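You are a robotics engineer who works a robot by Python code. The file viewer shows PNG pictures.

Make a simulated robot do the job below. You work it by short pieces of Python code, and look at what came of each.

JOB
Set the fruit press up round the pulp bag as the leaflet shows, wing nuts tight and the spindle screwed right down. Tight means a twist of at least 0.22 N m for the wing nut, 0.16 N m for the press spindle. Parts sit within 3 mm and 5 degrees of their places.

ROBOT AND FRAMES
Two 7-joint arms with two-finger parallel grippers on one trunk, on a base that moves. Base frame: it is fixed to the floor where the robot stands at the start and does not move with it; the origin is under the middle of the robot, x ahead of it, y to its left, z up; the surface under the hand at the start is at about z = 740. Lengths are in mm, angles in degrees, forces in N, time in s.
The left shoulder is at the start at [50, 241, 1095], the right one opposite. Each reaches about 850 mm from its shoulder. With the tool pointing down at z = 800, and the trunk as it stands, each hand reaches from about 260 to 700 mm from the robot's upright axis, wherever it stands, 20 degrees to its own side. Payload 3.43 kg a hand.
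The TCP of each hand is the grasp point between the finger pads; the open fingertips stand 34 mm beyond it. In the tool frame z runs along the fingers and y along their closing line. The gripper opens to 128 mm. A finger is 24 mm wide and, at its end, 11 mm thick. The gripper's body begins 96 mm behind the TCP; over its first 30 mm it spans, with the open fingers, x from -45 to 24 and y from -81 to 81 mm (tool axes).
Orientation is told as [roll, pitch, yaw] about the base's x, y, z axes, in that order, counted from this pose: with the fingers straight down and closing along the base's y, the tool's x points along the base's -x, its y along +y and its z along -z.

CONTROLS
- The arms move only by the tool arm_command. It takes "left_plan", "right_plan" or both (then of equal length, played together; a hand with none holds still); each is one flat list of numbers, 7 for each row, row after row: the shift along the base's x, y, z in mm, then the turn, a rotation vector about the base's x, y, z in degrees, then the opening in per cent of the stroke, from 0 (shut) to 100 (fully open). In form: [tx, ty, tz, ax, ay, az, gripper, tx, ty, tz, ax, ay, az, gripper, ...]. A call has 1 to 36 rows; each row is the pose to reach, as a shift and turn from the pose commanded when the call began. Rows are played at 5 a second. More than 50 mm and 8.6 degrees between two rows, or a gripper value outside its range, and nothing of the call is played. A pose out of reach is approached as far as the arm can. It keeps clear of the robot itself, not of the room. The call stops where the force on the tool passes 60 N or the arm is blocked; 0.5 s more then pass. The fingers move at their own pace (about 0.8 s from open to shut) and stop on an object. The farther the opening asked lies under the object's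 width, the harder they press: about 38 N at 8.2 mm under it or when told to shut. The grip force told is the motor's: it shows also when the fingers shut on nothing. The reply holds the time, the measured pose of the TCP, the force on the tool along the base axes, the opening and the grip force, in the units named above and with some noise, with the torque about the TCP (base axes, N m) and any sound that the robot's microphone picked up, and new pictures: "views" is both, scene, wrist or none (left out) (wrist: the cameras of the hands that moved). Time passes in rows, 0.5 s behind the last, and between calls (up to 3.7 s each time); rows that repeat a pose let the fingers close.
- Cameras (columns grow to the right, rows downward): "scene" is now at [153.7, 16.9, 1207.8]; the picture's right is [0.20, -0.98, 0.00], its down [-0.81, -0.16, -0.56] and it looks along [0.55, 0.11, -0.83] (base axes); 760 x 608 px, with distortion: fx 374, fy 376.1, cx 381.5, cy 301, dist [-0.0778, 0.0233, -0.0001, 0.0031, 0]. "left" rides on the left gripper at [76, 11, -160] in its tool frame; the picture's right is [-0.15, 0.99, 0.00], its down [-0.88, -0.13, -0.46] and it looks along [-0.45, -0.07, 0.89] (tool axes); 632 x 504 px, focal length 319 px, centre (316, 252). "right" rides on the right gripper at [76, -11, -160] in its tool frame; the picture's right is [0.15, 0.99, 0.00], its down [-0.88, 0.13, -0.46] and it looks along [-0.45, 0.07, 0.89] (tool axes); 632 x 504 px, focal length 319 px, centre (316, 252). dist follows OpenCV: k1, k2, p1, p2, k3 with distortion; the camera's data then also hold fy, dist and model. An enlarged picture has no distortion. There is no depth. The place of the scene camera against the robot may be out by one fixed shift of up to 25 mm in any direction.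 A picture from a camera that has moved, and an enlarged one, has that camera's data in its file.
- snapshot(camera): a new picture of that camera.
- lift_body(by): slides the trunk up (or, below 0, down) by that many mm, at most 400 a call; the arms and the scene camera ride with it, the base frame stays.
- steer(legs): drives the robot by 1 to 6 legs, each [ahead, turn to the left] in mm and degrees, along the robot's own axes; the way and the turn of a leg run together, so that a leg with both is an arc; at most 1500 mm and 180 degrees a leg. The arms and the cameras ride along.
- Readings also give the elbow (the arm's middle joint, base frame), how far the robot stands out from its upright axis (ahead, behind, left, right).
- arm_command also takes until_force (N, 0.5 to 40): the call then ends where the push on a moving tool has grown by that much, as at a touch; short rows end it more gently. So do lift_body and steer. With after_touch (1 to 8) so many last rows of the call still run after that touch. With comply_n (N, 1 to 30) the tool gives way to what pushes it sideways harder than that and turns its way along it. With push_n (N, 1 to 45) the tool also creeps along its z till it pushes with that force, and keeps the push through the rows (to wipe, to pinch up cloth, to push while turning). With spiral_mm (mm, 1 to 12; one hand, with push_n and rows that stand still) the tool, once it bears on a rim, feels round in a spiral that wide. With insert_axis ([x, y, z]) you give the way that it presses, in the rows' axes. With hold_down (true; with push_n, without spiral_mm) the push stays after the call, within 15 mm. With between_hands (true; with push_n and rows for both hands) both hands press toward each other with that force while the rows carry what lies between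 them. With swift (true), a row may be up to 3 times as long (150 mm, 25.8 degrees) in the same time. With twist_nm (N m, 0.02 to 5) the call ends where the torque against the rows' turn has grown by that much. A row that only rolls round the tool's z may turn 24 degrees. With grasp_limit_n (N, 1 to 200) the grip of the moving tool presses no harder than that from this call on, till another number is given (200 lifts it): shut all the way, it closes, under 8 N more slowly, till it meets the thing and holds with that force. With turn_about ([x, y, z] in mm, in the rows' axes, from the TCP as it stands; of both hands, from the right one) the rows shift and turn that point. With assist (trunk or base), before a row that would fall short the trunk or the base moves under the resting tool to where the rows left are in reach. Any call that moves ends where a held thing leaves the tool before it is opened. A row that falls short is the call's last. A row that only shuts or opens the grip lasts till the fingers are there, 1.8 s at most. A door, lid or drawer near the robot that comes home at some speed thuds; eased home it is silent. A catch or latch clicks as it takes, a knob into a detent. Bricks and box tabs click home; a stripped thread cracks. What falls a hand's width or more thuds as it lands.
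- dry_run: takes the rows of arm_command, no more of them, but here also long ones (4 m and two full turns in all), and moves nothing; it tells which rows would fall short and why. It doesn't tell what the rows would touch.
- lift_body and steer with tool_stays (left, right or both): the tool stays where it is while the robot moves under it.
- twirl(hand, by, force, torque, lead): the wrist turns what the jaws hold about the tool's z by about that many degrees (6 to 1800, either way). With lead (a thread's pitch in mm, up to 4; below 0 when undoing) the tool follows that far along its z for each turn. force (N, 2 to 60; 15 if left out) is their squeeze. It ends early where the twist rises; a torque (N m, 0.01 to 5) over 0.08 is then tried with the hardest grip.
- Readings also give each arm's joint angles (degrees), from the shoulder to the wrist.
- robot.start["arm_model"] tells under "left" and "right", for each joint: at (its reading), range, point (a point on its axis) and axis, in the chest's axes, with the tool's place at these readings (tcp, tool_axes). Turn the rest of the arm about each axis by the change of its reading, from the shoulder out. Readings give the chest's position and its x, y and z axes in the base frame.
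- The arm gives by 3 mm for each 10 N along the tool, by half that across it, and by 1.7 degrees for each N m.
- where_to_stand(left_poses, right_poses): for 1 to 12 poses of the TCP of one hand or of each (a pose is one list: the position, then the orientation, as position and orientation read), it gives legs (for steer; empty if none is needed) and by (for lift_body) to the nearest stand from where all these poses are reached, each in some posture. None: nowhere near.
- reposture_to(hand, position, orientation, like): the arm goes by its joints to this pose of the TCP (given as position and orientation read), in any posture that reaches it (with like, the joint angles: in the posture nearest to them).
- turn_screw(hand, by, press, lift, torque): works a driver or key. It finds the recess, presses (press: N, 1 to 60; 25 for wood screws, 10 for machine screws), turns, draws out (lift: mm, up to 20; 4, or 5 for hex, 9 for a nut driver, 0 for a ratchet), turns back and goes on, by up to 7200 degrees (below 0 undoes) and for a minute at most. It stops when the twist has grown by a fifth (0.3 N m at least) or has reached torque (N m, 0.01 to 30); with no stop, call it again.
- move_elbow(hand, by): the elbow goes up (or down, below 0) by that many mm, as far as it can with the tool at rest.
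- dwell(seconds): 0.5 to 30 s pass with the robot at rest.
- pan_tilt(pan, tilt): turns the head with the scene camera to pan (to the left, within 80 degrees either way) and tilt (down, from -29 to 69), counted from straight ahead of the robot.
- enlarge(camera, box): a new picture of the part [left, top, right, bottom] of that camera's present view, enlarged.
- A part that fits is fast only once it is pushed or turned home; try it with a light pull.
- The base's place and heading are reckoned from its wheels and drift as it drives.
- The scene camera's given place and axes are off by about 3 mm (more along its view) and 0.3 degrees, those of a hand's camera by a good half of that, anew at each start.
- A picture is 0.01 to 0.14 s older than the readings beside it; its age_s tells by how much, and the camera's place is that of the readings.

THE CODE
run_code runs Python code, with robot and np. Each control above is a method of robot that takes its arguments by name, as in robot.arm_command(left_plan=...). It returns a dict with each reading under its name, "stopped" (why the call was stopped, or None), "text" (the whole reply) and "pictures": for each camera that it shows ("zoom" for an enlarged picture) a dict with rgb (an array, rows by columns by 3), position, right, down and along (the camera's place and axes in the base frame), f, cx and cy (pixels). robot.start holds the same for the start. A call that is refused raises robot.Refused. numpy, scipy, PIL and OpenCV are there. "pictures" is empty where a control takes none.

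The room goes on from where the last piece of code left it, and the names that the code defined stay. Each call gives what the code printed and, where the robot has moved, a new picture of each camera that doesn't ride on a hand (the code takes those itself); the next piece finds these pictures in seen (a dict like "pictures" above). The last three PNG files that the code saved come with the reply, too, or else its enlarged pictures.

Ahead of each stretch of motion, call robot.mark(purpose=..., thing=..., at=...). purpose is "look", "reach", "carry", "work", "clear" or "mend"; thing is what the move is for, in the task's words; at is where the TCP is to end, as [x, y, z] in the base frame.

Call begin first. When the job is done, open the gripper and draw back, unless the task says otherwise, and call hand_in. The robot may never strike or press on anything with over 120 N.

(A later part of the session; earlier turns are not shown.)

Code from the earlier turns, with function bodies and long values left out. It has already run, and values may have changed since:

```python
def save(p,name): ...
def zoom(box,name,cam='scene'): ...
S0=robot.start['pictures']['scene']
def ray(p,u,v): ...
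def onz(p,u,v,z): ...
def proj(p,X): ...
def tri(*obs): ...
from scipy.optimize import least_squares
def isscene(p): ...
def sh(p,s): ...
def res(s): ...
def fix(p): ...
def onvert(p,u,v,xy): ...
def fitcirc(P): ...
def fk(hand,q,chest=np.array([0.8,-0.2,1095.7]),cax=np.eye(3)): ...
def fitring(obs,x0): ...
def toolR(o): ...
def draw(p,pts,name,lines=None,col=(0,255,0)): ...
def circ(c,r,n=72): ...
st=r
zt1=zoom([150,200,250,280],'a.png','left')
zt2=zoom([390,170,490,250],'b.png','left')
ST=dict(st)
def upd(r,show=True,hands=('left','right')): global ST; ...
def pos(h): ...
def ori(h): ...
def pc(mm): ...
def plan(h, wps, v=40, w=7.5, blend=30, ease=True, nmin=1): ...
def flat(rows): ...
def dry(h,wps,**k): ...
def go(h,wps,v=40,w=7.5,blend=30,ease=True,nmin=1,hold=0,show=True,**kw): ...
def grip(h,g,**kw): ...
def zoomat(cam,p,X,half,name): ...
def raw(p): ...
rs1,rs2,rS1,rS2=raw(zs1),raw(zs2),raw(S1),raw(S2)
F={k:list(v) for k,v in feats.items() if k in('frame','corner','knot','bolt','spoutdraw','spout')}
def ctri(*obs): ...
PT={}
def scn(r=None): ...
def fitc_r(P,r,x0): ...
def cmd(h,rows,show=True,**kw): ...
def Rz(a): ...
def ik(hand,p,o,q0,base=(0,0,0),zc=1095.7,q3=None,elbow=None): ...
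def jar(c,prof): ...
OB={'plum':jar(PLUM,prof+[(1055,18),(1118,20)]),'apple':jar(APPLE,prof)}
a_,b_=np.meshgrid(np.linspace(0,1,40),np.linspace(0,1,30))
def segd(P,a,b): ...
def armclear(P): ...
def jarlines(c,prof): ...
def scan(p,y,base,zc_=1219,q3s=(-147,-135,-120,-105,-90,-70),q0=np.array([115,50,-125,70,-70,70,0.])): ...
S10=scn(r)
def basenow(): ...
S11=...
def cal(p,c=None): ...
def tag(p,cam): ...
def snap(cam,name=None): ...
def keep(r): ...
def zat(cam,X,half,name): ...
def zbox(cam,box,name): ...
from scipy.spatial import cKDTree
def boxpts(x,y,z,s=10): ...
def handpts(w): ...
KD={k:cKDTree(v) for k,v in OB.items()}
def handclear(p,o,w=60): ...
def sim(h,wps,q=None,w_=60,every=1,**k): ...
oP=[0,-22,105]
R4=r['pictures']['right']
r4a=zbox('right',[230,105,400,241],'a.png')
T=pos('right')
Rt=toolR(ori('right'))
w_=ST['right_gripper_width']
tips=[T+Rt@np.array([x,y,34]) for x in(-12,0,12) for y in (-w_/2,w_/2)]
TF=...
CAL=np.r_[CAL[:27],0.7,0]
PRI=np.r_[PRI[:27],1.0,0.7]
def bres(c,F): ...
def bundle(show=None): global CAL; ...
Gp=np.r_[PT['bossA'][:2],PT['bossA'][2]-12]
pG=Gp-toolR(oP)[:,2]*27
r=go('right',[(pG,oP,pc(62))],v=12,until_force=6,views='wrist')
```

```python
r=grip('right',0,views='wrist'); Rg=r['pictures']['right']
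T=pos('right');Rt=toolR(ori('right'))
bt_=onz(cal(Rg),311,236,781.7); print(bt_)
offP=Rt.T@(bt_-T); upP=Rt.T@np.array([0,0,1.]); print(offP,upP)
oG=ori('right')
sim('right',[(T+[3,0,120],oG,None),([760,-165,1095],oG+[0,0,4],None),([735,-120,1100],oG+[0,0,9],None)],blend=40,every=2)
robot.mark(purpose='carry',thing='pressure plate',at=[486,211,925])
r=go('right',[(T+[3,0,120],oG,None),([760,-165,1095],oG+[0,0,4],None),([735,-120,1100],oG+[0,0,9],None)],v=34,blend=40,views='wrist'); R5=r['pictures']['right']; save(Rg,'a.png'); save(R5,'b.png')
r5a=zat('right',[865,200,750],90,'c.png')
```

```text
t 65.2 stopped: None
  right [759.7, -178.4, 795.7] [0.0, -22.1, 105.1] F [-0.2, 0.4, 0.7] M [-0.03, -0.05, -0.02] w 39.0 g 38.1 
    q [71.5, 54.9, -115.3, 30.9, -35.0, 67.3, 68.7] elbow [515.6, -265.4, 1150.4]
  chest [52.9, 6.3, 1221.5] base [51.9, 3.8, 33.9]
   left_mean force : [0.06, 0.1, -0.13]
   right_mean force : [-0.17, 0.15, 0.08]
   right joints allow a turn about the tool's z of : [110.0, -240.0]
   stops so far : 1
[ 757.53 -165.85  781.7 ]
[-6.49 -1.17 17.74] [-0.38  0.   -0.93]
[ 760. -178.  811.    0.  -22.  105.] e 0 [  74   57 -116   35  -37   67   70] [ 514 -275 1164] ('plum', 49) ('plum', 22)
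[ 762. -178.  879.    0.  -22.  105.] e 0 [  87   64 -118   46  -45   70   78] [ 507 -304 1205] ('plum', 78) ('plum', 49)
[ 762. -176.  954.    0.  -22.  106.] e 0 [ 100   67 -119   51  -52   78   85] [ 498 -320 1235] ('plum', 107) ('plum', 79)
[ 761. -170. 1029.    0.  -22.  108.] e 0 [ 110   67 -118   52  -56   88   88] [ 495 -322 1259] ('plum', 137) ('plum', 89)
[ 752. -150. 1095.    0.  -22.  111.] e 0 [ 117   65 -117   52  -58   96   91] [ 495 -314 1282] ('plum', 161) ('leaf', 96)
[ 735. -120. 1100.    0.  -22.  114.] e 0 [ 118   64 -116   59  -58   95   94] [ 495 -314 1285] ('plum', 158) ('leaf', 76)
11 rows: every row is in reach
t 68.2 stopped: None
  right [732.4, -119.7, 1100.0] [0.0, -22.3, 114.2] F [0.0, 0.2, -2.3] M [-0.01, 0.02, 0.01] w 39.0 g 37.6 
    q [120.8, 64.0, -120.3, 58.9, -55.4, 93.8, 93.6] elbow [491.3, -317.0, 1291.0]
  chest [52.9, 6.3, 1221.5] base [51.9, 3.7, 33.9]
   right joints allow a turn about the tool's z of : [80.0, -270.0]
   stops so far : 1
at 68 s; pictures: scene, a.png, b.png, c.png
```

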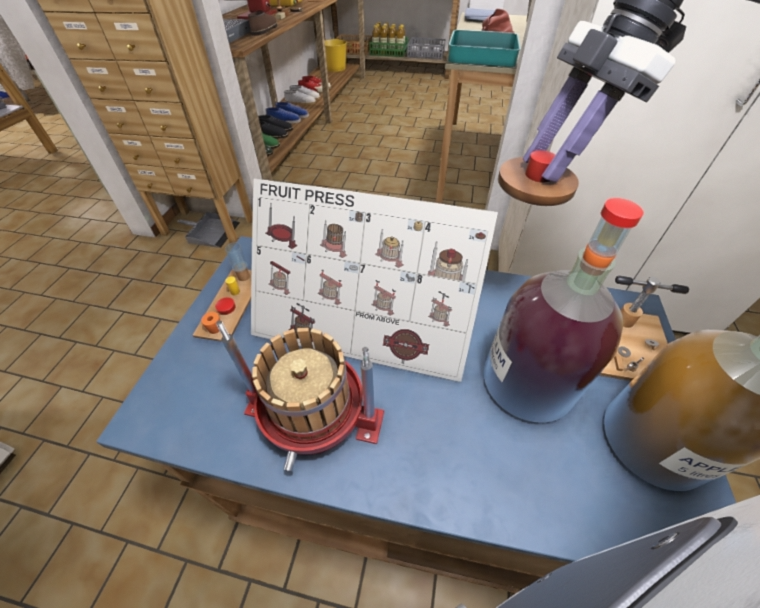

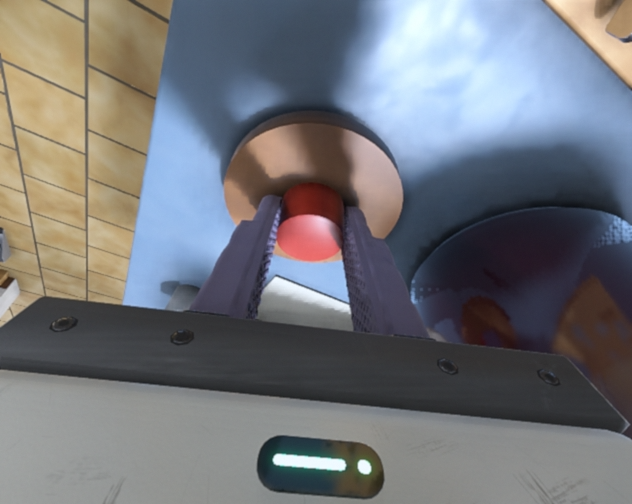

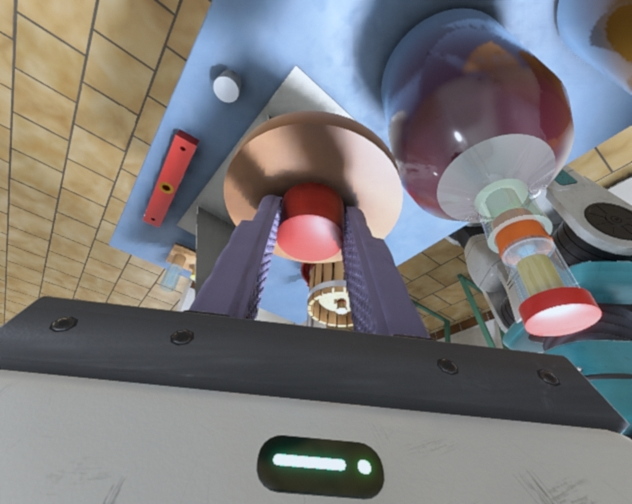

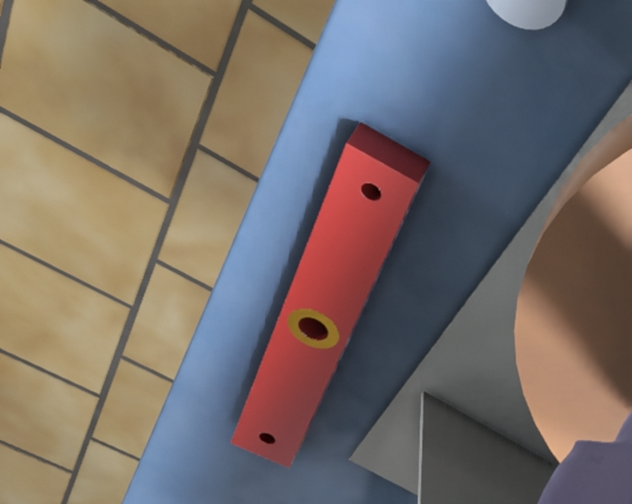

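```python
for n,(u,v),z in [('h1',(371,191),756),('ctr',(313,328),756),('h2',(267,438),756),('c1',(348,143),756),('c2',(418,183),756),('c3',(291,467),756),('c4',(231,442),756),('b1',(360,123),738),('b2',(431,161),738),('base corner',(349,458),740),('gusset',(424,393),740)]: print(n,onz(cal(r5a),u,v,z))
C=(PT['shR']+PT['shL'])/2; print(C)
oB=np.array([0,-22.1,150.]); pB=np.r_[C[:2],0]-toolR(oB)@offP; pB[2]=966; print(pB)
wp=[([pB[0],pB[1],1095],oB,None),(pB,oB,None)]
sim('right',wp,blend=50,every=3)
r=go('right',wp,v=36,blend=50,views='wrist'); R6=r['pictures']['right']; save(R6,'a.png')
r6a=zat('right',[C[0],C[1],905],125,'b.png'); s6=zat('scene',[C[0],C[1],905],90,'c.png')
```

```text
h1 [851.03 143.68 756.  ]
ctr [856.12 244.82 756.  ]
h2 [860.92 345.75 756.  ]
c1 [866.39 124.64 756.  ]
c2 [833.31 126.65 756.  ]
c3 [843.68 362.89 756.  ]
c4 [878.52 362.13 756.  ]
b1 [866.91 124.88 738.  ]
b2 [832.93 125.26 738.  ]
base corner [816.54 353.43 740.  ]
gusset [792.84 272.67 740.  ]
[477.58 215.44 928.38]
[487.98 208.08 966.  ]
[ 723. -107. 1100.    0.  -22.  116.] e 0 [ 121   65 -120   63  -56   93   95] [ 492 -317 1290] ('plum', 159) ('leaf', 68)
[ 656.  -18. 1098.    0.  -22.  125.] e 0 [ 122   62 -119   80  -54   87  103] [ 497 -304 1299] ('plum', 147) ('plum', 73)
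[ 585.   78. 1097.    0.  -22.  136.] e 0 [ 120   51 -116   88  -51   81  109] [ 512 -252 1317] ('plum', 153) ('plum', 128)
[ 514.  173. 1095.    0.  -22.  146.] e 0 [ 116   36 -112   87  -48   77  111] [ 520 -169 1331] ('plum', 169) ('leaf', 191)
[ 488.  208. 1003.    0.  -22.  150.] e 0 [ 107   29 -115   87  -52   66  109] [ 529 -126 1294] ('plum', 134) ('leaf', 127)
[488. 208. 966.   0. -22. 150.] e 0 [ 103   29 -116   87  -55   63  108] [ 532 -121 1277] ('plum', 116) ('leaf', 105)
15 rows: every row is in reach
t 72.0 stopped: None
  right [488.2, 208.3, 964.5] [-0.2, -22.0, 150.1] F [-0.6, -0.3, -2.6] M [-0.01, -0.03, 0.02] w 39.0 g 38.3 
    q [103.2, 28.2, -116.7, 86.2, -54.2, 62.3, 108.0] elbow [530.3, -118.6, 1274.5]
  chest [52.5, 5.4, 1220.7] base [51.9, 3.8, 33.9]
   right joints allow a turn about the tool's z of : [80.0, -290.0]
   stops so far : 1
at 72 s; pictures: scene, a.png, b.png, c.png
```

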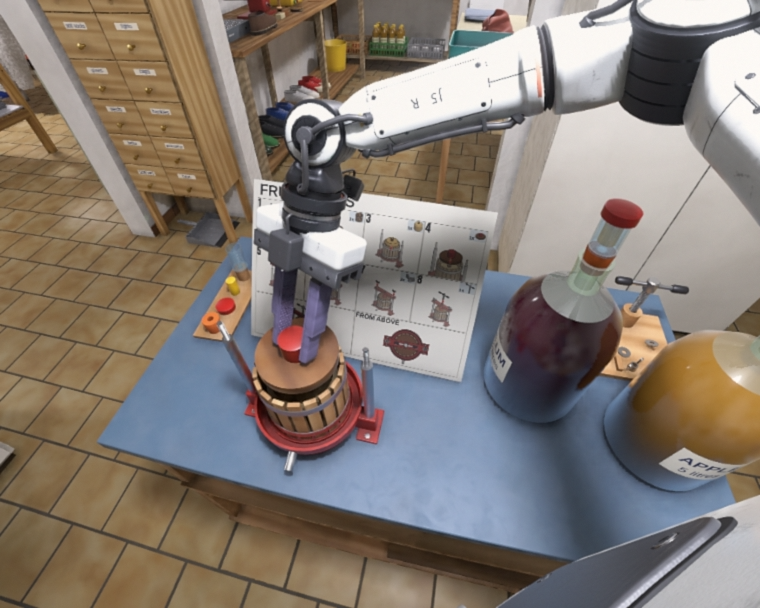

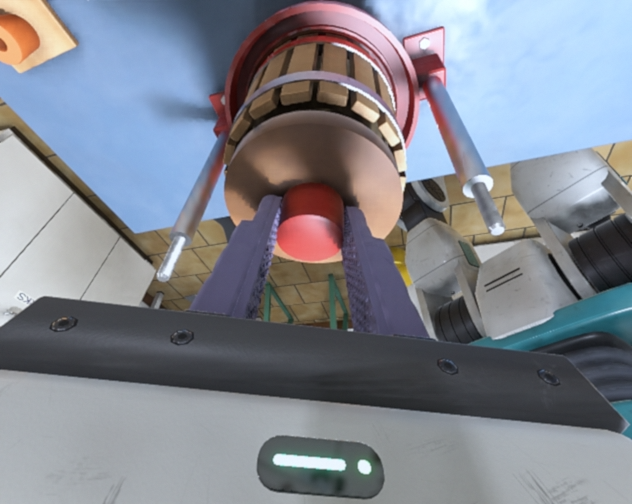

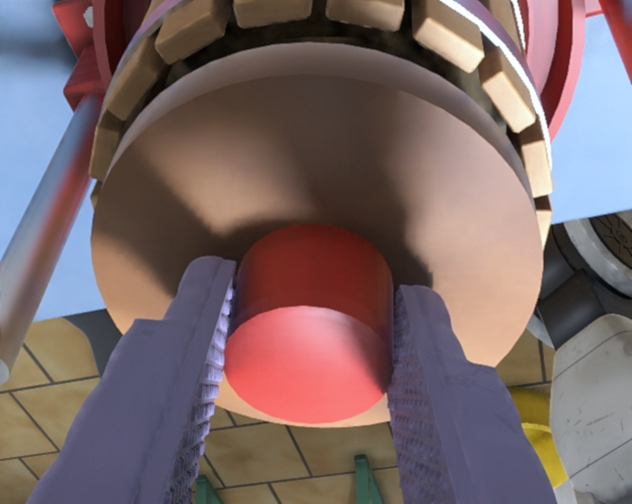

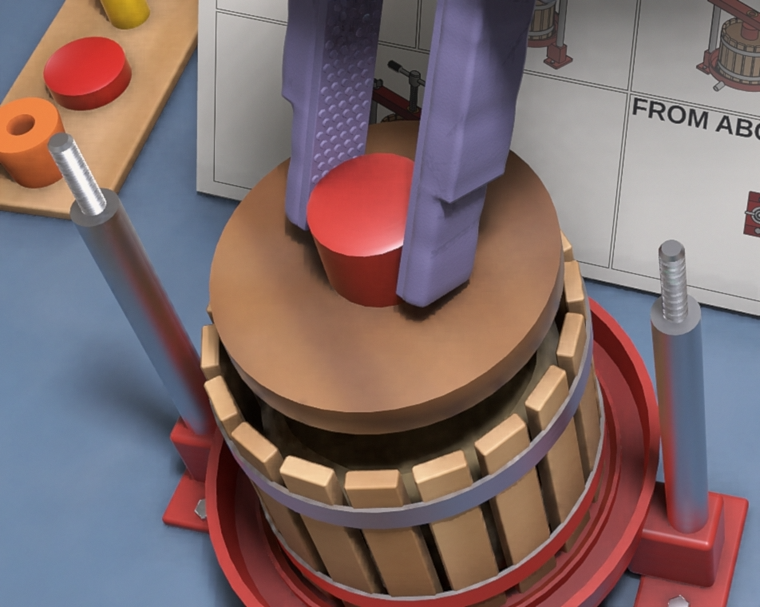

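```python
r6b=zat('right',PT['studR']-[0,0,18],53,'a.png'); r6c=zat('right',PT['studL']-[0,0,18],53,'b.png')
plw=[(310,75),(91,235),(543,262),(310,427),(150,128),(480,138),(115,322),(505,357),(225,88),(400,91)]
pls=[(210,285),(370,412),(563,237),(400,120),(255,180),(530,165),(505,355),(262,378)]
print(fitring([(cal(r6a),plw),(cal(s6),pls)],[478,215,922,57]))
bw=[(100,155),(130,88),(190,38),(273,10),(366,12),(449,40),(507,95),(538,165)]
bs=[(209,349),(223,400),(255,445),(307,474),(373,482),(440,468),(502,435),(547,388),(571,336),(574,283)]
print(fitring([(cal(r6a),bw),(cal(s6),bs)],[478,215,895,61]))
print(ctri((r6a,307,363),(s6,368,205)))
```

```text
(array([482.04, 213.5 , 925.22,  56.76]), np.float64(0.7245860546745588))
(array([478.39, 215.77, 894.61,  61.81]), np.float64(0.36168171928326726))
(array([481.88, 214.32, 951.7 ]), [0.9947606031897103, 0.994760603189703])
at 72 s; pictures: a.png, b.png
```

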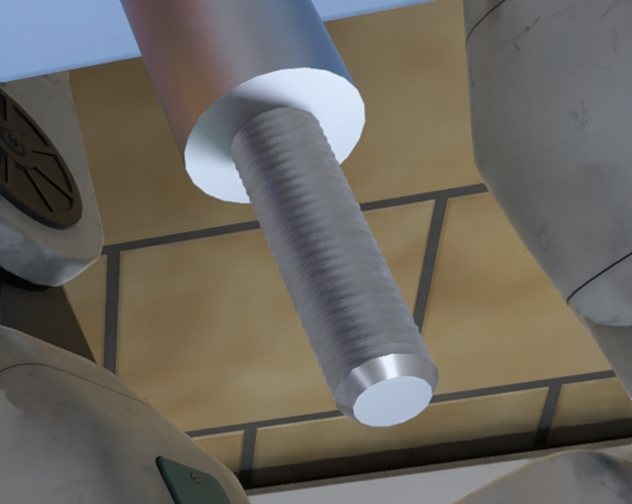

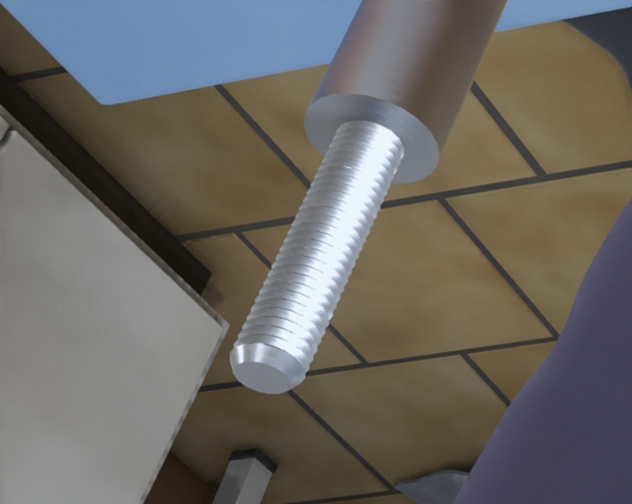

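```python
F['studR'].append((r6b,392,401));F['shR'].append((r6b,275,136));F['studL'].append((r6c,265,378));F['shL'].append((r6c,372,139))
F['studR'].append((s6,672,249));F['shR'].append((s6,676,312));F['studL'].append((s6,61,141));F['shL'].append((s6,96,207))
F['bossB']=[(r6a,307,363),(s6,368,205)]
T=pos('right')
r=go('right',[(T+[-3.6,2.1,-9],oB,None),(T+[-3.6,2.1,-55],oB,None)],v=4.5,blend=2,ease=False,until_force=7,views='wrist'); save(r['pictures']['right'],'a.png')
s7=zat('scene',[C[0],C[1],895],90,'c.png')
```

```text
t 74.9 stopped: stopped in row 12 (right hand): the force on the tool changed by as much as was asked; the commanded pose now lies on the row's line, as far along as the tool got
  right [486.1, 210.0, 926.6] [0.2, -22.1, 150.0] F [1.0, -1.0, 1.4] M [-0.05, 0.07, 0.04] w 39.0 g 37.9 
    q [99.0, 27.0, -117.9, 84.8, -56.1, 58.9, 107.1] elbow [533.0, -112.8, 1256.2]
  chest [52.3, 5.3, 1220.7] base [51.9, 3.8, 33.9]
   right joints allow a turn about the tool's z of : [80.0, -280.0]
   stops so far : 1
   stopped in row 12 (right hand) : the force on the tool changed by as much as was asked; the commanded pose now lies on the row's line, as far along as the tool got
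at 75 s; pictures: scene, a.png, c.png
```

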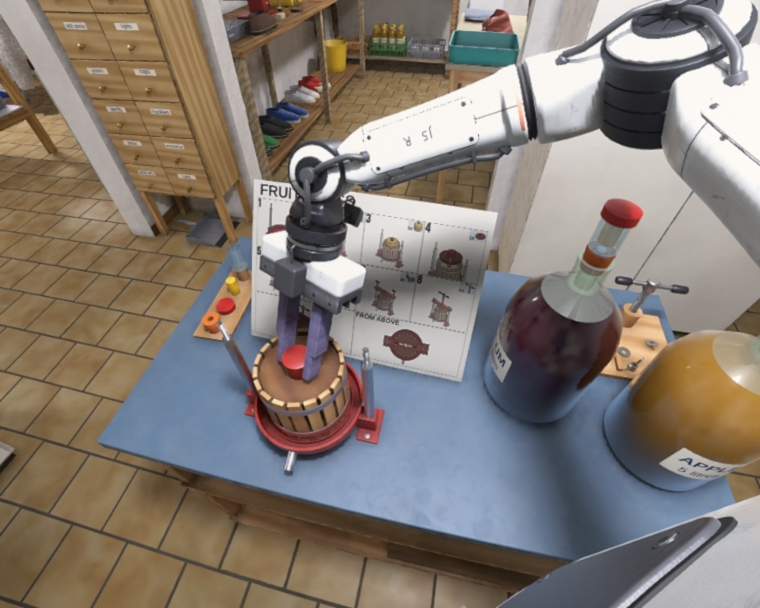

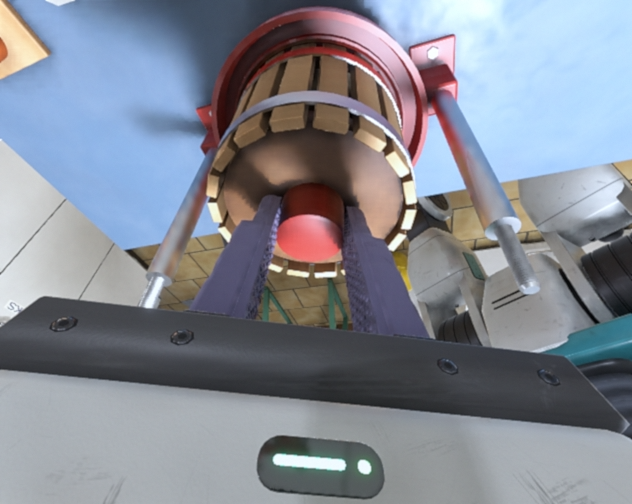

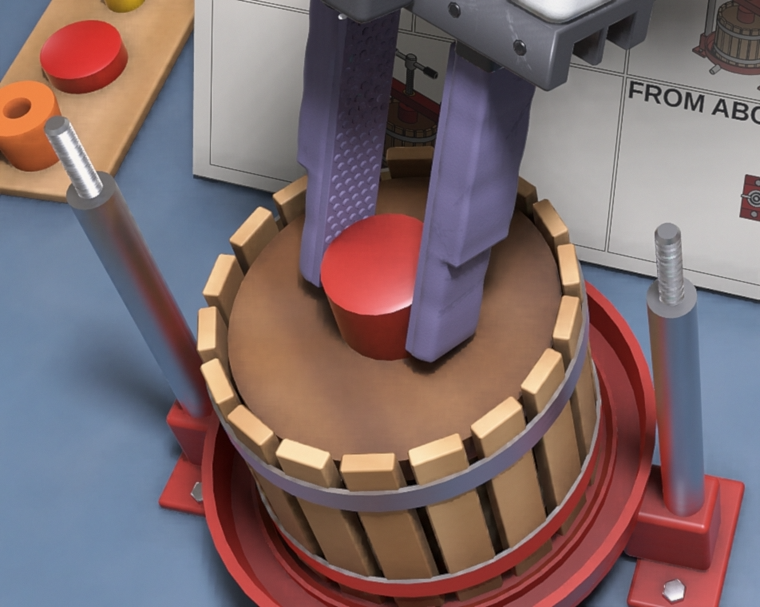

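```python
F['lfTL']=[(S11,253,179),(S0,251,10),(rS2,510,89)]
bundle(['studR','studL','shR','shL','lfTL','lfTR'])
sc=zbox('scene',[270,30,630,318],'a.png')
P,tc,A=fk('right',ST['right_joint angles'],np.array(ST['chest position']),ST['chest axes']); print(tc,pos('right'))
ax=(P[3]-P[5]); ax/=np.linalg.norm(ax); dn=A[:,2]-ax*(A[:,2]@ax); dn/=np.linalg.norm(dn); sd=np.cross(ax,dn)
an=np.linspace(0,2*np.pi,37)
ls=[P[5]+ax*s_+r_*(np.outer(np.cos(an),dn)+np.outer(np.sin(an),sd)) for s_,r_ in [(50,30),(100,30),(150,40),(200,40)]]+[np.array([P[5],P[3]])]
draw(cal(sc),None,'a.png',ls)
TL,TR=PT['lfTL'],PT['lfTR']
BR=np.array([566,-35,742.]);BL=BR+(TL-TR)
OB['leaf']=np.vstack([BR+a_.reshape(-1,1)*(TL-TR)+b_.reshape(-1,1)*(TR-BR), TR+[5,0,0]+np.linspace(0,1,150)[:,None]*(TL-TR)]+[g0+a_.reshape(-1,1)[:40]*(np.array([-70,10,200])) for g0 in (np.array([793,273,742.]),np.array([757,25,742.]))]); KD['leaf']=cKDTree(OB['leaf'])
for D in (90,130,170,210):
    b=(52+D*np.cos(np.radians(85.5)),5+D*np.sin(np.radians(85.5)),85.5)
    for q3 in (-147,-130,-110):
        q,P,e=ik('right',np.array([856,244,779]),87.2,np.array([90,80,-122,35,-70,60,60.]),b,1221,q3=q3)
        print(D,round(e),q.round(),P[3].round(),armclear(P)['leaf']+45)
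```

```text
[0.02, 0.42, 1.53, -0.04, -0.15, 0.01, 2.55, 1.14, 4.49, 0.08, 0.06, -0.09, -0.86, 2.15, -1.55, -0.05, -0.3, 0.25, 5.31, 10.8, -2.94, 7.6, -1.16, -0.37, 1.5, 0.1, -0.13, 0.71, -0.3]
studR [467.23 116.09 962.83] [1.15 0.18 0.2  0.84 1.18 0.57 0.55 0.11 0.45 0.34]
studL [487.97 314.13 963.52] [0.56 0.28 0.86 0.41 0.49 0.05 0.17]
shR [467.22 116.07 927.47] [0.93 0.45 0.35 0.75 1.4  0.57 0.48 0.58 0.05 0.31]
shL [488.   314.22 928.09] [0.51 0.46 0.68 0.47 0.31 0.45 0.17]
lfTR [ 709.88  -58.63 1006.1 ] [0.23 1.1  0.93]
lfTL [ 769.15  353.58 1006.9 ] [1.   1.19 1.64]
[486.22 209.48 925.19] [486.1 210.  926.6]
90 0 [  65.   74. -147.   28.  -11.   56.  108.] [ 604.  181. 1167.] 59
90 0 [  59.   76. -130.   28.  -23.   57.  111.] [ 605.  171. 1164.] 58
90 0 [  49.   78. -110.   28.  -35.   58.  114.] [ 606.  162. 1160.] 58
130 0 [  70.   81. -147.   36.  -17.   52.  107.] [ 614.  191. 1185.] 64
130 0 [  60.   83. -130.   36.  -25.   53.  109.] [ 614.  182. 1183.] 64
130 0 [  46.   84. -110.   36.  -33.   54.  111.] [ 614.  174. 1179.] 63
170 0 [  72.   87. -147.   41.  -19.   49.  104.] [ 619.  203. 1196.] 66
170 0 [  58.   87. -130.   41.  -23.   50.  105.] [ 619.  199. 1194.] 66
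170 0 [  40.   88. -110.   41.  -26.   50.  107.] [ 619.  195. 1193.] 66
210 0 [  70.   91. -147.   44.  -17.   48.  100.] [ 622.  222. 1203.] 68
210 0 [  52.   90. -130.   44.  -16.   48.   99.] [ 622.  223. 1203.] 68
210 0 [  32.   90. -110.   44.  -16.   48.   99.] [ 622.  224. 1203.] 68
at 75 s; pictures: a.png
```

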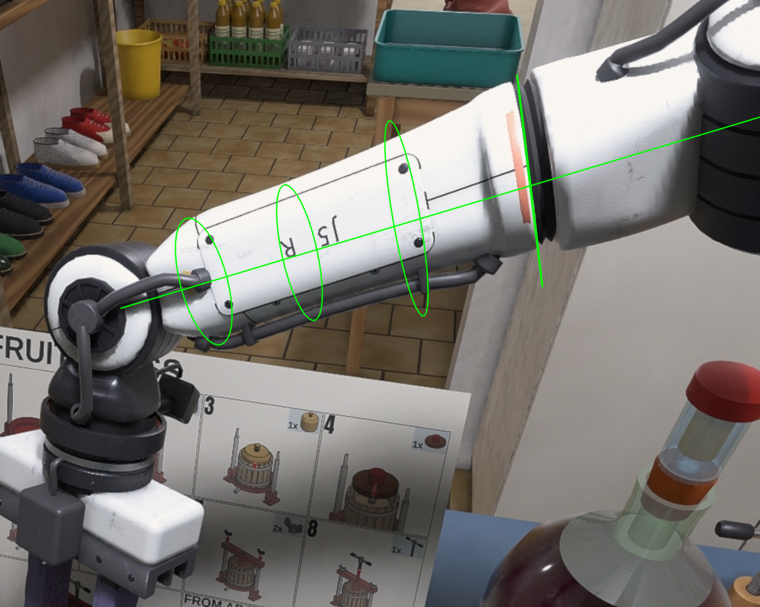

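```python
for u,v in [(333,275),(268,284),(160,290),(405,285)]: print(onz(cal(R6),u,v,0))
S10['ep']=1
for u,v in [(155,355),(180,276),(222,290),(393,273),(210,382),(302,358),(110,345)]: print('S10',onz(cal(S10),u,v,0))
Lx=snap('left','a.png'); print(onz(cal(Lx),632,0,0),onz(cal(Lx),316,0,0))
zbox('right',[250,230,380,334],'b.png')
# simulate: draw back, turn with the tool staying, drive, reach
def simq(q,path,base,w_=60):
    for p,y in path:
        q,P,e=ik('right',np.array(p,float),y,q,base,1221); 
    return q,P,e
q=np.array(ST['right_joint angles']); base,_=basenow()
def lin(a,b,n): return [np.array(a,float)+(np.array(b,float)-a)*t for t in np.linspace(0,1,n+1)[1:]]
x0=np.r_[pos('right'),ori('right')]
for x in lin(x0,[490,205,1070,0,-18,160],5)+lin(np.array([490,205,1070,0,-18,160]),[770,70,1085,0,0,267],15):
    q,P,e=ik('right',x[:3],x[3:],q,base,1221)
print(q.round(),P[3].round(),e)
for hd in np.linspace(34,85.5,20):
    q,P,e=ik('right',x[:3],x[3:],q,(base[0],base[1],hd),1221)
print(q.round(),P[3].round(),e)
b2=(65,175,85.5)
for i,x in enumerate(lin(np.array([783,240,1085,0,0,267]),[856,244,1070,0,0,267],5)+lin(np.array([856,244,1070,0,0,267]),[856,244,779,0,0,267],15)):
    q,P,e=ik('right',x[:3],x[3:],q,b2,1221)
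    if i%3==1: print(x[:3].round(),q.round(),P[3].round(),round(e),armclear(P)['leaf']+45,handclear(x[:3],x[3:])['leaf'])
```

```text
[-730.5   656.79    0.  ]
[-696.2  1051.87    0.  ]
[-546.33 1742.1     0.  ]
[-943.43  298.86    0.  ]
S10 [-628.54 1259.95    0.  ]
S10 [-573.27 1759.27    0.  ]
S10 [-344.12 1594.17    0.  ]
S10 [ 526.36 1494.17    0.  ]
S10 [-375.27 1062.23    0.  ]
S10 [  12.6  1088.52    0.  ]
S10 [-849.37 1368.62    0.  ]
[-550.27 1218.19    0.  ] [-85.52 265.9    0.  ]
[ 105.   25. -109.   31.  -72.   95.  -48.] [ 525. -101. 1288.] 0.000101844281298194
[ 103.  119.  -75.   83. -100.  115.  -41.] [ 567. -115. 1197.] 7.062819389603686e-06
[ 812.  242. 1079.] [ 101.  115.  -75.   74. -102.  113.  -46.] [ 589.   73. 1204.] 0 240 40
[ 856.  244. 1070.] [  99.  108.  -74.   57. -106.  109.  -55.] [ 604.  108. 1215.] 0 241 62
[ 856.  244. 1012.] [ 102.  111.  -88.   60. -100.   99.  -53.] [ 599.   95. 1203.] 0 218 46
[856. 244. 954.] [ 104.  112. -101.   60.  -96.   90.  -53.] [ 597.   91. 1193.] 0 185 46
[856. 244. 895.] [ 108.  111. -115.   57.  -91.   80.  -54.] [ 598.   98. 1184.] 0 143 17
[856. 244. 837.] [ 117.  108. -134.   51.  -85.   71.  -56.] [ 602.  116. 1171.] 0 99 17
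[856. 244. 779.] [ 152.  116. -147.   41. -107.   74.  -62.] [ 588.  138. 1102.] 0 40 27
at 75 s; pictures: a.png, b.png
```

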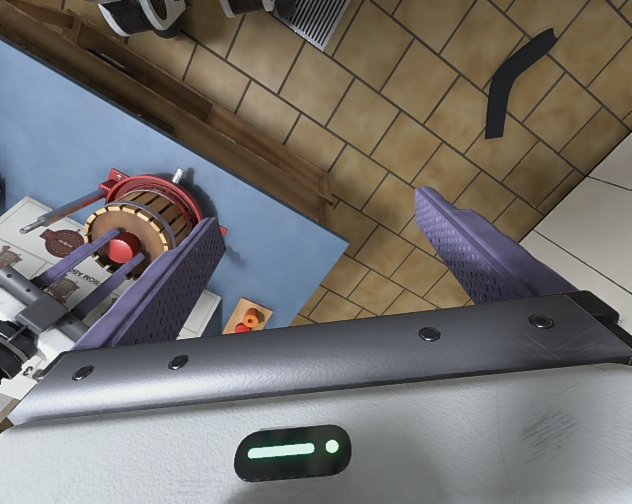

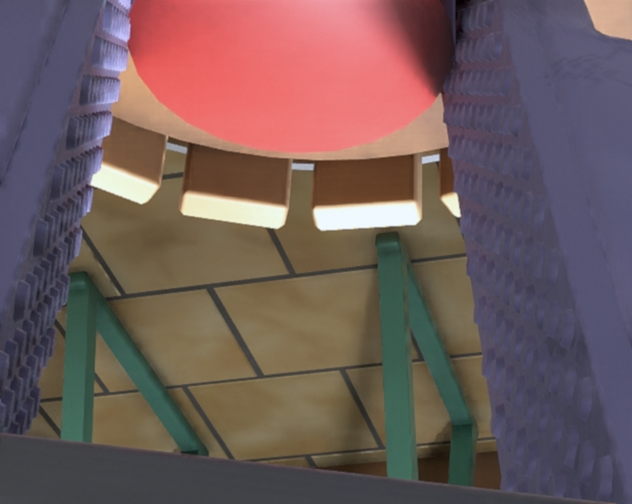

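```python
robot.mark(purpose='clear',thing='pressure plate',at=[492,205,1075])
r=grip('right',pc(60))
wp=[([492,205,1080],[0,-18,162],None),([755,80,1085],[0,0,267],pc(64))]
sim('right',wp,blend=60,every=4,w=8.3)
robot.mark(purpose='reach',thing='cross beam',at=[856,244,779])
r=go('right',wp,blend=60,w=8.3,views='wrist'); save(r['pictures']['right'],'a.png')
s8=zat('scene',[C[0],C[1],895],90,'c.png')
```

```text
t 75.4 stopped: None
  right [485.0, 211.2, 926.4] [0.2, -22.1, 150.0] F [0.4, 0.6, 0.7] M [-0.02, -0.01, 0.0] w 60.5 g 0.1 
    q [99.0, 26.8, -117.9, 84.6, -56.0, 59.0, 107.2] elbow [531.6, -111.1, 1256.3]
  chest [52.3, 5.4, 1220.7] base [51.9, 3.8, 33.9]
   left_mean force : [0.07, -0.22, -0.15]
   right_mean force : [0.18, -0.3, 0.33]
   right joints allow a turn about the tool's z of : [80.0, -280.0]
   stops so far : 1
[486. 211. 942.   0. -22. 151.] e 0 [ 101   27 -117   85  -55   61  107] [ 531 -111 1265] ('plum', 108) ('leaf', 98)
[ 514.  195. 1073.    0.  -17.  170.] e 0 [ 112   25 -111   77  -51   84   89] [ 517 -110 1322] ('plum', 166) ('leaf', 191)
[ 594.  156. 1082.    0.  -11.  203.] e 0 [ 111   24 -111   64  -60   95   48] [ 517 -102 1317] ('plum', 162) ('leaf', 124)
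[ 676.  118. 1083.    0.   -5.  235.] e 0 [ 109   26 -111   55  -69   96    5] [ 522 -114 1309] ('plum', 152) ('leaf', 45)
[ 749.   83. 1085.    0.   -0.  264.] e 0 [ 106   27 -109   41  -72   94  -39] [ 526 -116 1295] ('plum', 138) ('leaf', 44)
[ 755.   80. 1085.    0.    0.  267.] e 0 [ 106   27 -109   38  -72   94  -43] [ 526 -113 1293] ('plum', 137) ('leaf', 45)
18 rows: every row is in reach
t 79.5 stopped: None
  right [756.2, 79.4, 1083.9] [0.0, 0.0, -93.1] F [0.5, 0.7, 0.7] M [-0.01, -0.01, 0.0] w 63.0 g 0.1 
    q [105.4, 27.1, -107.4, 38.2, -73.5, 94.5, -43.3] elbow [526.7, -114.5, 1292.3]
  chest [52.3, 5.6, 1220.9] base [51.9, 3.8, 33.9]
   right joints allow a turn about the tool's z of : [220.0, -130.0]
   stops so far : 1
at 79 s; pictures: scene, a.png, c.png
```

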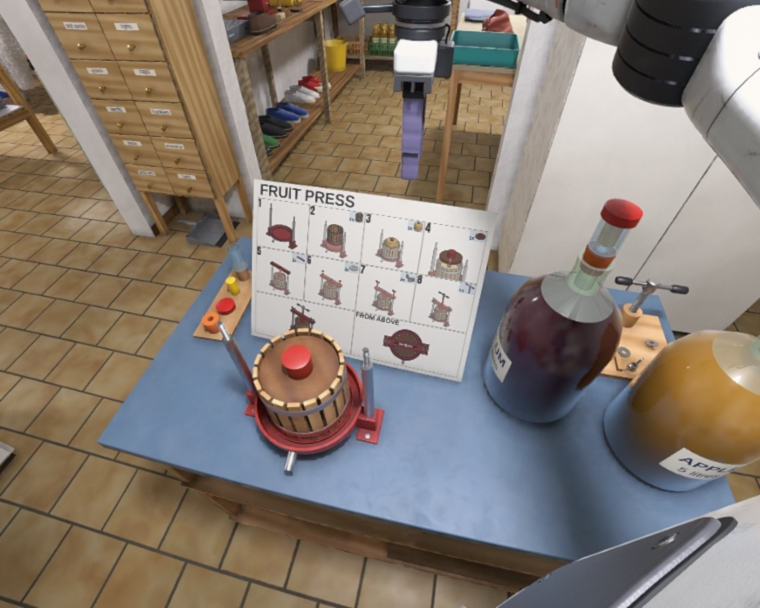

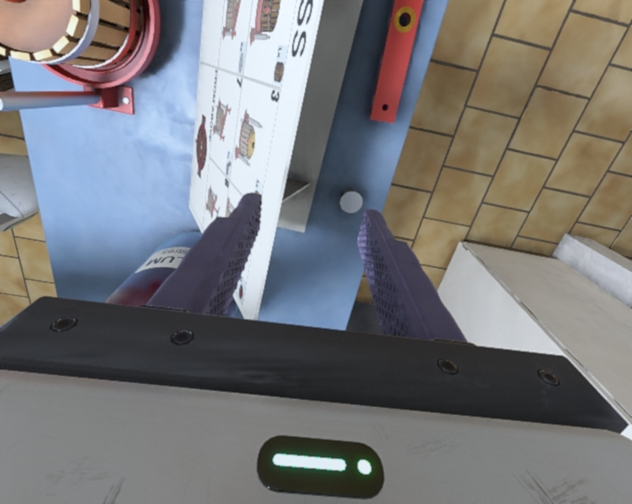

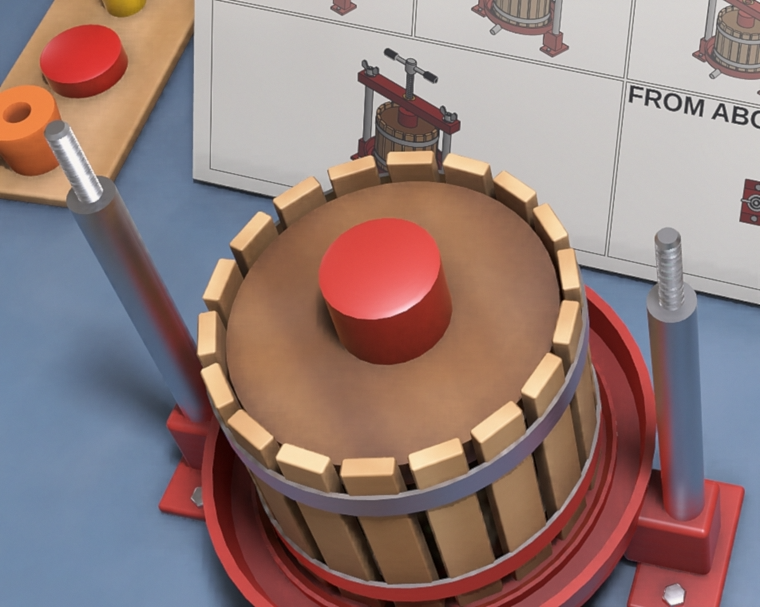

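```python
R7=r['pictures']['right']
print(ctri((R7,404,19),(r5a,313,328)),ctri((R7,385,107),(r5a,371,191)))
r=upd(robot.steer(legs=[[0,51.6]],tool_stays='right'))
```

```text
(array([853.78, 239.27, 760.83]), [1.1865757821595264, 1.1865757821593135]) (array([849.3 , 139.73, 760.55]), [0.7238260052160367, 0.7238260052160469])
t 87.2 stopped: None
  left [-159.4, 400.4, 1182.5] [-0.2, 0.0, 84.5] F [0.8, 0.8, 0.1] M [0.01, 0.04, 0.0] w 125.6 g 0.0 
    q [124.6, 56.0, -93.3, 111.2, -62.0, 106.1, -120.9] elbow [-410.9, 263.6, 1327.1]
  right [757.1, 59.8, 1084.4] [-0.1, -0.3, -94.8] F [0.5, -0.2, -0.1] M [0.03, 0.02, 0.01] w 63.0 g 0.0 
    q [103.5, 119.2, -75.2, 86.3, -99.3, 116.0, -37.0] elbow [560.7, -128.6, 1192.6]
  chest [52.9, 5.0, 1218.3] base [52.5, 6.7, 84.0]
   stops so far : 1
at 87 s; pictures: scene
```

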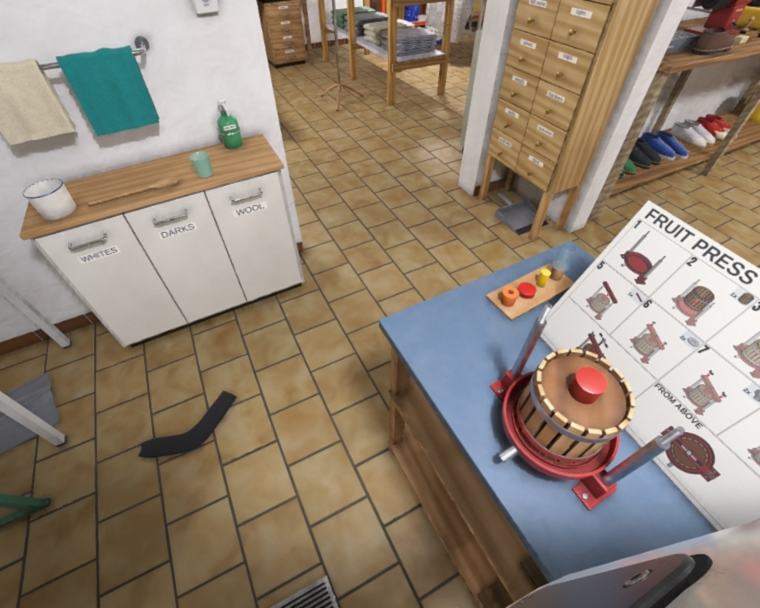

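```python
r=upd(robot.steer(legs=[[175,1.5]]))
EPOCH=2
if not r['stopped']:
    r=upd(robot.pan_tilt(pan=-78,tilt=38),show=False); S20=snap('scene')
    R8=snap('right','a.png')
    sim('right',[([850,240,1075],[0,0,-93],None),([854,240,960],None,None)],blend=40)
```

```text
t 89.0 stopped: None
  left [-152.8, 562.6, 1182.6] [-0.2, 0.2, 85.8] F [0.2, -0.1, 0.3] M [0.0, 0.0, 0.01] w 125.6 g 0.0 
    q [124.6, 56.0, -93.3, 111.2, -62.0, 106.1, -120.9] elbow [-401.2, 420.0, 1324.4]
  right [772.9, 243.5, 1084.5] [0.0, -0.2, -93.5] F [0.2, 0.6, -0.7] M [-0.01, -0.01, -0.02] w 63.0 g 0.0 
    q [103.5, 119.1, -75.3, 86.3, -99.3, 116.0, -37.0] elbow [578.4, 52.7, 1192.4]
  chest [69.5, 174.1, 1219.3] base [71.3, 171.2, 85.4]
   stops so far : 1
[ 787.  243. 1083.    0.   -0.  -93.] e 0 [ 103  118  -75   83 -100  115  -40] [ 586   57 1196] ('plum', 165) ('leaf', 42)
[ 815.  242. 1079.    0.   -0.  -93.] e 0 [ 101  114  -75   74 -103  113  -45] [ 594   72 1202] ('plum', 182) ('leaf', 41)
[ 844.  240. 1061.    0.   -0.  -93.] e 0 [ 101  111  -77   64 -104  109  -51] [ 602   88 1206] ('leaf', 189) ('leaf', 46)
[ 852.  240. 1027.    0.    0.  -93.] e 0 [ 102  112  -85   63 -102  103  -52] [ 601   86 1201] ('leaf', 177) ('leaf', 45)
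[853. 240. 993.   0.   0. -93.] e 0 [103 113 -92  63 -99  97 -51] [ 599   83 1195] ('leaf', 161) ('leaf', 41)
[854. 240. 971.   0.   0. -93.] e 0 [105 113 -97  63 -98  94 -52] [ 598   82 1191] ('leaf', 148) ('leaf', 42)
[854. 240. 960.   0.   0. -93.] e 0 [105 113 -99  63 -98  92 -52] [ 598   82 1189] ('leaf', 142) ('leaf', 43)
7 rows: every row is in reach
at 91 s; pictures: scene, a.png
```

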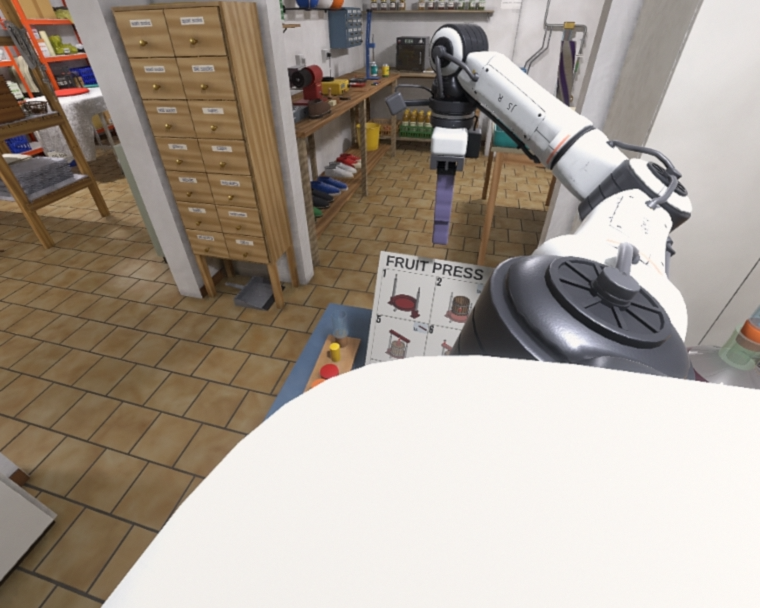

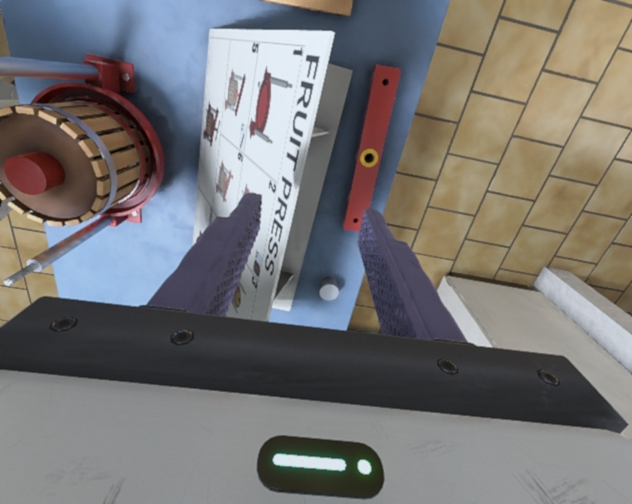

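```python
c8=cal(R8)
bc=onz(c8,368.5,158,758); print(bc,onz(c8,385,82,758),onz(c8,355.5,220,758),'leaf top',onz(c8,335,32,1007),onz(c8,268,315,1007),'studR',onz(c8,7,283,963))
r8a=zat('right',bc,115,'r8a.png')
r=go('right',[([bc[0]-3,bc[1],1075],[0,0,-93],None),([bc[0],bc[1],960],None,None)],blend=40,views='wrist'); R9=r['pictures']['right']; save(R9,'a.png')
r9a=zat('right',bc,150,'b.png')
```

```text
[854.48 231.96 758.  ] [860.55 331.95 758.  ] [849.23 133.22 758.  ] leaf top [ 778.15  348.19 1007.  ] [ 741.19  128.87 1007.  ] studR [467.54 111.95 963.  ]
t 92.9 stopped: None
  right [856.3, 232.6, 959.5] [0.2, -0.1, -93.0] F [-0.4, 0.0, -0.5] M [0.01, -0.03, -0.02] w 63.0 g 0.1 
    q [86.8, 112.6, -94.0, 62.0, -85.8, 84.4, -52.5] elbow [600.1, 79.0, 1226.0]
  chest [69.5, 174.1, 1219.4] base [71.3, 171.7, 85.4]
   right joints allow a turn about the tool's z of : [220.0, -120.0]
   stops so far : 1
at 93 s; pictures: scene, r8a.png, a.png, b.png
```

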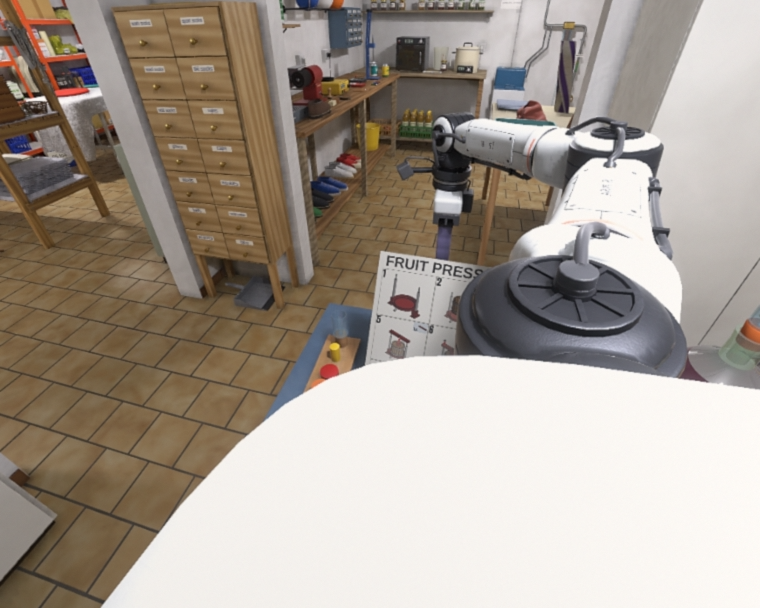

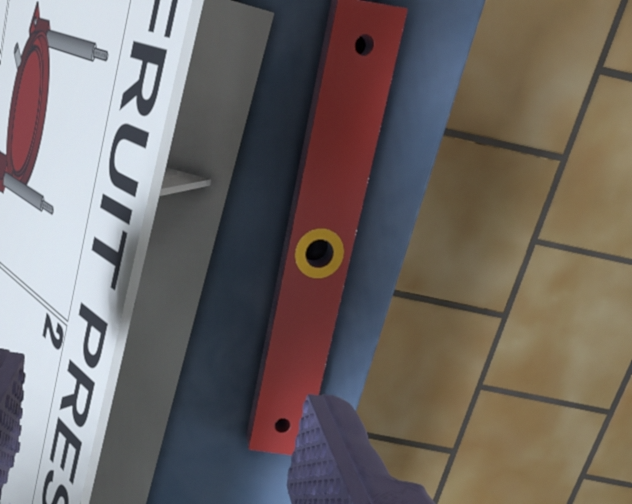

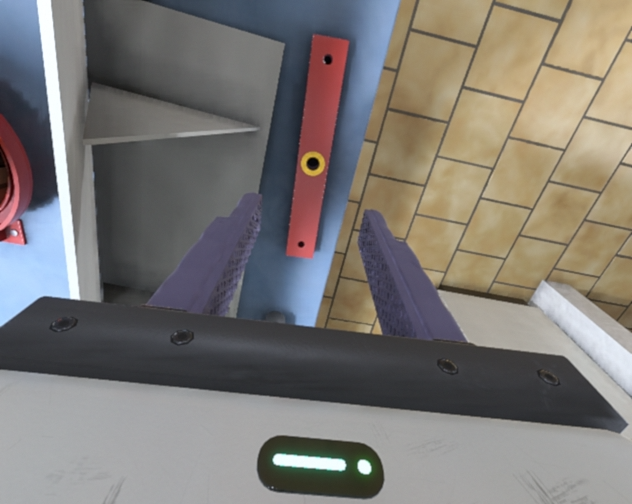

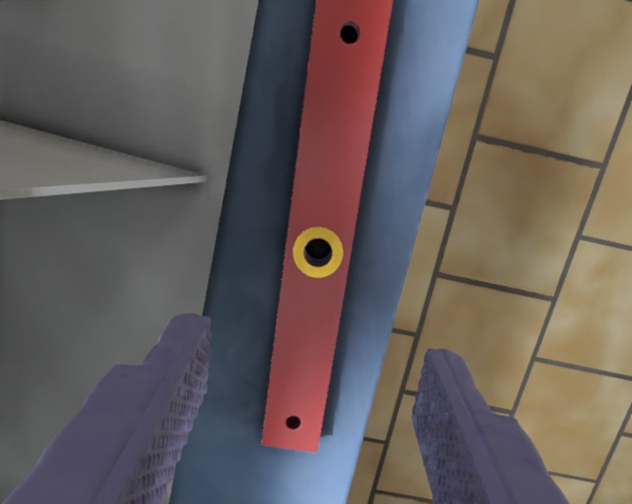

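```python
hA=ctri((r8a,364,44),(r9a,349.5,33));hC=ctri((r8a,319,253.5),(r9a,318,252.5));hB=ctri((r8a,282,425),(r9a,293,422.5));print(hA,hC,hB)
for z in (756,758,760):
    a1_,b1_=onz(cal(r9a),349.5,33,z),onz(cal(r9a),293,422.5,z); print(z,np.linalg.norm(a1_-b1_),(a1_+b1_)/2,np.degrees(np.arctan2(*(a1_-b1_)[1::-1])))
print('hole d',np.linalg.norm(onz(cal(r9a),339,33,758)-onz(cal(r9a),360,33,758)),'bush',np.linalg.norm(onz(cal(r9a),304,252,758)-onz(cal(r9a),332,252,758)))
print('edge',onz(cal(R9),53,30,1007),onz(cal(R9),78,290,1007))
LEAF1=OB['leaf'].copy(); OB['leaf']=LEAF1+[4,-5,0]; KD['leaf']=cKDTree(OB['leaf'])
bc=onz(cal(r9a),318,252.5,758); yb=np.degrees(np.arctan2(*(a1_-b1_)[1::-1]))-180
sim('right',[([bc[0],bc[1],779],[0,0,yb],pc(58))],v=30)
r=go('right',[([bc[0],bc[1],825],[0,0,yb],pc(58))],v=30,views='wrist'); R10=r['pictures']['right']; save(R10,'a.png')
sim('right',[([bc[0],bc[1],778],[0,0,yb],pc(58))],v=30)
zbox('scene',[360,140,560,300],'b.png')
```

```text
(array([860.6 , 331.92, 760.49]), [0.28221902050521736, 0.2822190205050716]) (array([855.3 , 232.09, 758.39]), [0.017184253368672787, 0.017184253368515926]) (array([849.54, 132.6 , 758.86]), [0.22199691873207256, 0.22199691873211413])
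756 201.274707634593 [855.14 231.47 756.  ] 86.86070603736836
758 200.15725782379604 [855.12 231.89 758.  ] 86.86070603736835
760 199.03980801299895 [855.1  232.31 760.  ] 86.86070603736837
hole d 9.604380707989169 bush 14.681735506597688
edge [ 775.59  313.94 1007.  ] [ 761.17  223.98 1007.  ]
[856. 233. 948.   0.  -0. -93.] e 0 [ 87 112 -97  62 -85  82 -52] [ 599   81 1222] ('leaf', 145) ('leaf', 39)
[856. 232. 924.   0.  -0. -93.] e 0 [  89  112 -102   61  -83   78  -53] [ 600   84 1217] ('leaf', 126) ('leaf', 18)
[856. 232. 894.   0.  -0. -93.] e 0 [  91  110 -110   60  -80   73  -54] [ 603   91 1212] ('leaf', 103) ('leaf', 14)
[856. 232. 864.   0.  -0. -93.] e 0 [  93  108 -118   57  -77   69  -55] [ 606  101 1206] ('leaf', 79) ('leaf', 13)
[856. 232. 835.   0.  -0. -93.] e 0 [  97  106 -129   54  -71   63  -57] [ 610  114 1199] ('leaf', 57) ('leaf', 15)
[855. 232. 807.   0.  -0. -93.] e 0 [ 103  102 -143   50  -64   59  -60] [ 614  131 1192] ('leaf', 37) ('leaf', 33)
[855. 232. 788.   0.  -0. -93.] e 0 [  85   94 -147   47  -38   50  -69] [ 622  169 1203] ('leaf', 27) ('leaf', 31)
[855. 232. 779.   0.   0. -93.] e 0 [  76   90 -147   45  -26   48  -73] [ 623  185 1201] ('leaf', 21) ('leaf', 28)
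8 rows: every row is in reach
t 94.7 stopped: None
  right [852.9, 232.4, 824.7] [-0.1, 0.0, -93.0] F [-0.1, 0.3, 0.5] M [-0.02, 0.01, -0.02] w 60.3 g 0.0 
    q [99.5, 105.1, -132.7, 53.2, -70.4, 62.2, -57.6] elbow [609.2, 117.0, 1196.4]
  chest [69.5, 174.1, 1219.3] base [71.3, 171.7, 85.4]
   right joints allow a turn about the tool's z of : [230.0, -110.0]
   stops so far : 1
[853. 232. 816.  -0.   0. -93.] e 0 [ 101  104 -137   52  -68   61  -58] [ 612  122 1193] ('leaf', 42) ('leaf', 27)
[854. 232. 798.  -0.   0. -93.] e 0 [ 102  100 -147   49  -58   56  -62] [ 617  140 1194] ('leaf', 31) ('leaf', 33)
[855. 232. 785.  -0.   0. -93.] e 0 [  82   92 -147   46  -34   50  -70] [ 623  175 1203] ('leaf', 25) ('leaf', 30)
[855. 232. 778.   0.   0. -93.] e 0 [  76   90 -147   45  -26   48  -74] [ 623  187 1200] ('leaf', 20) ('leaf', 28)
4 rows: every row is in reach
at 95 s; pictures: scene, a.png, b.png
```

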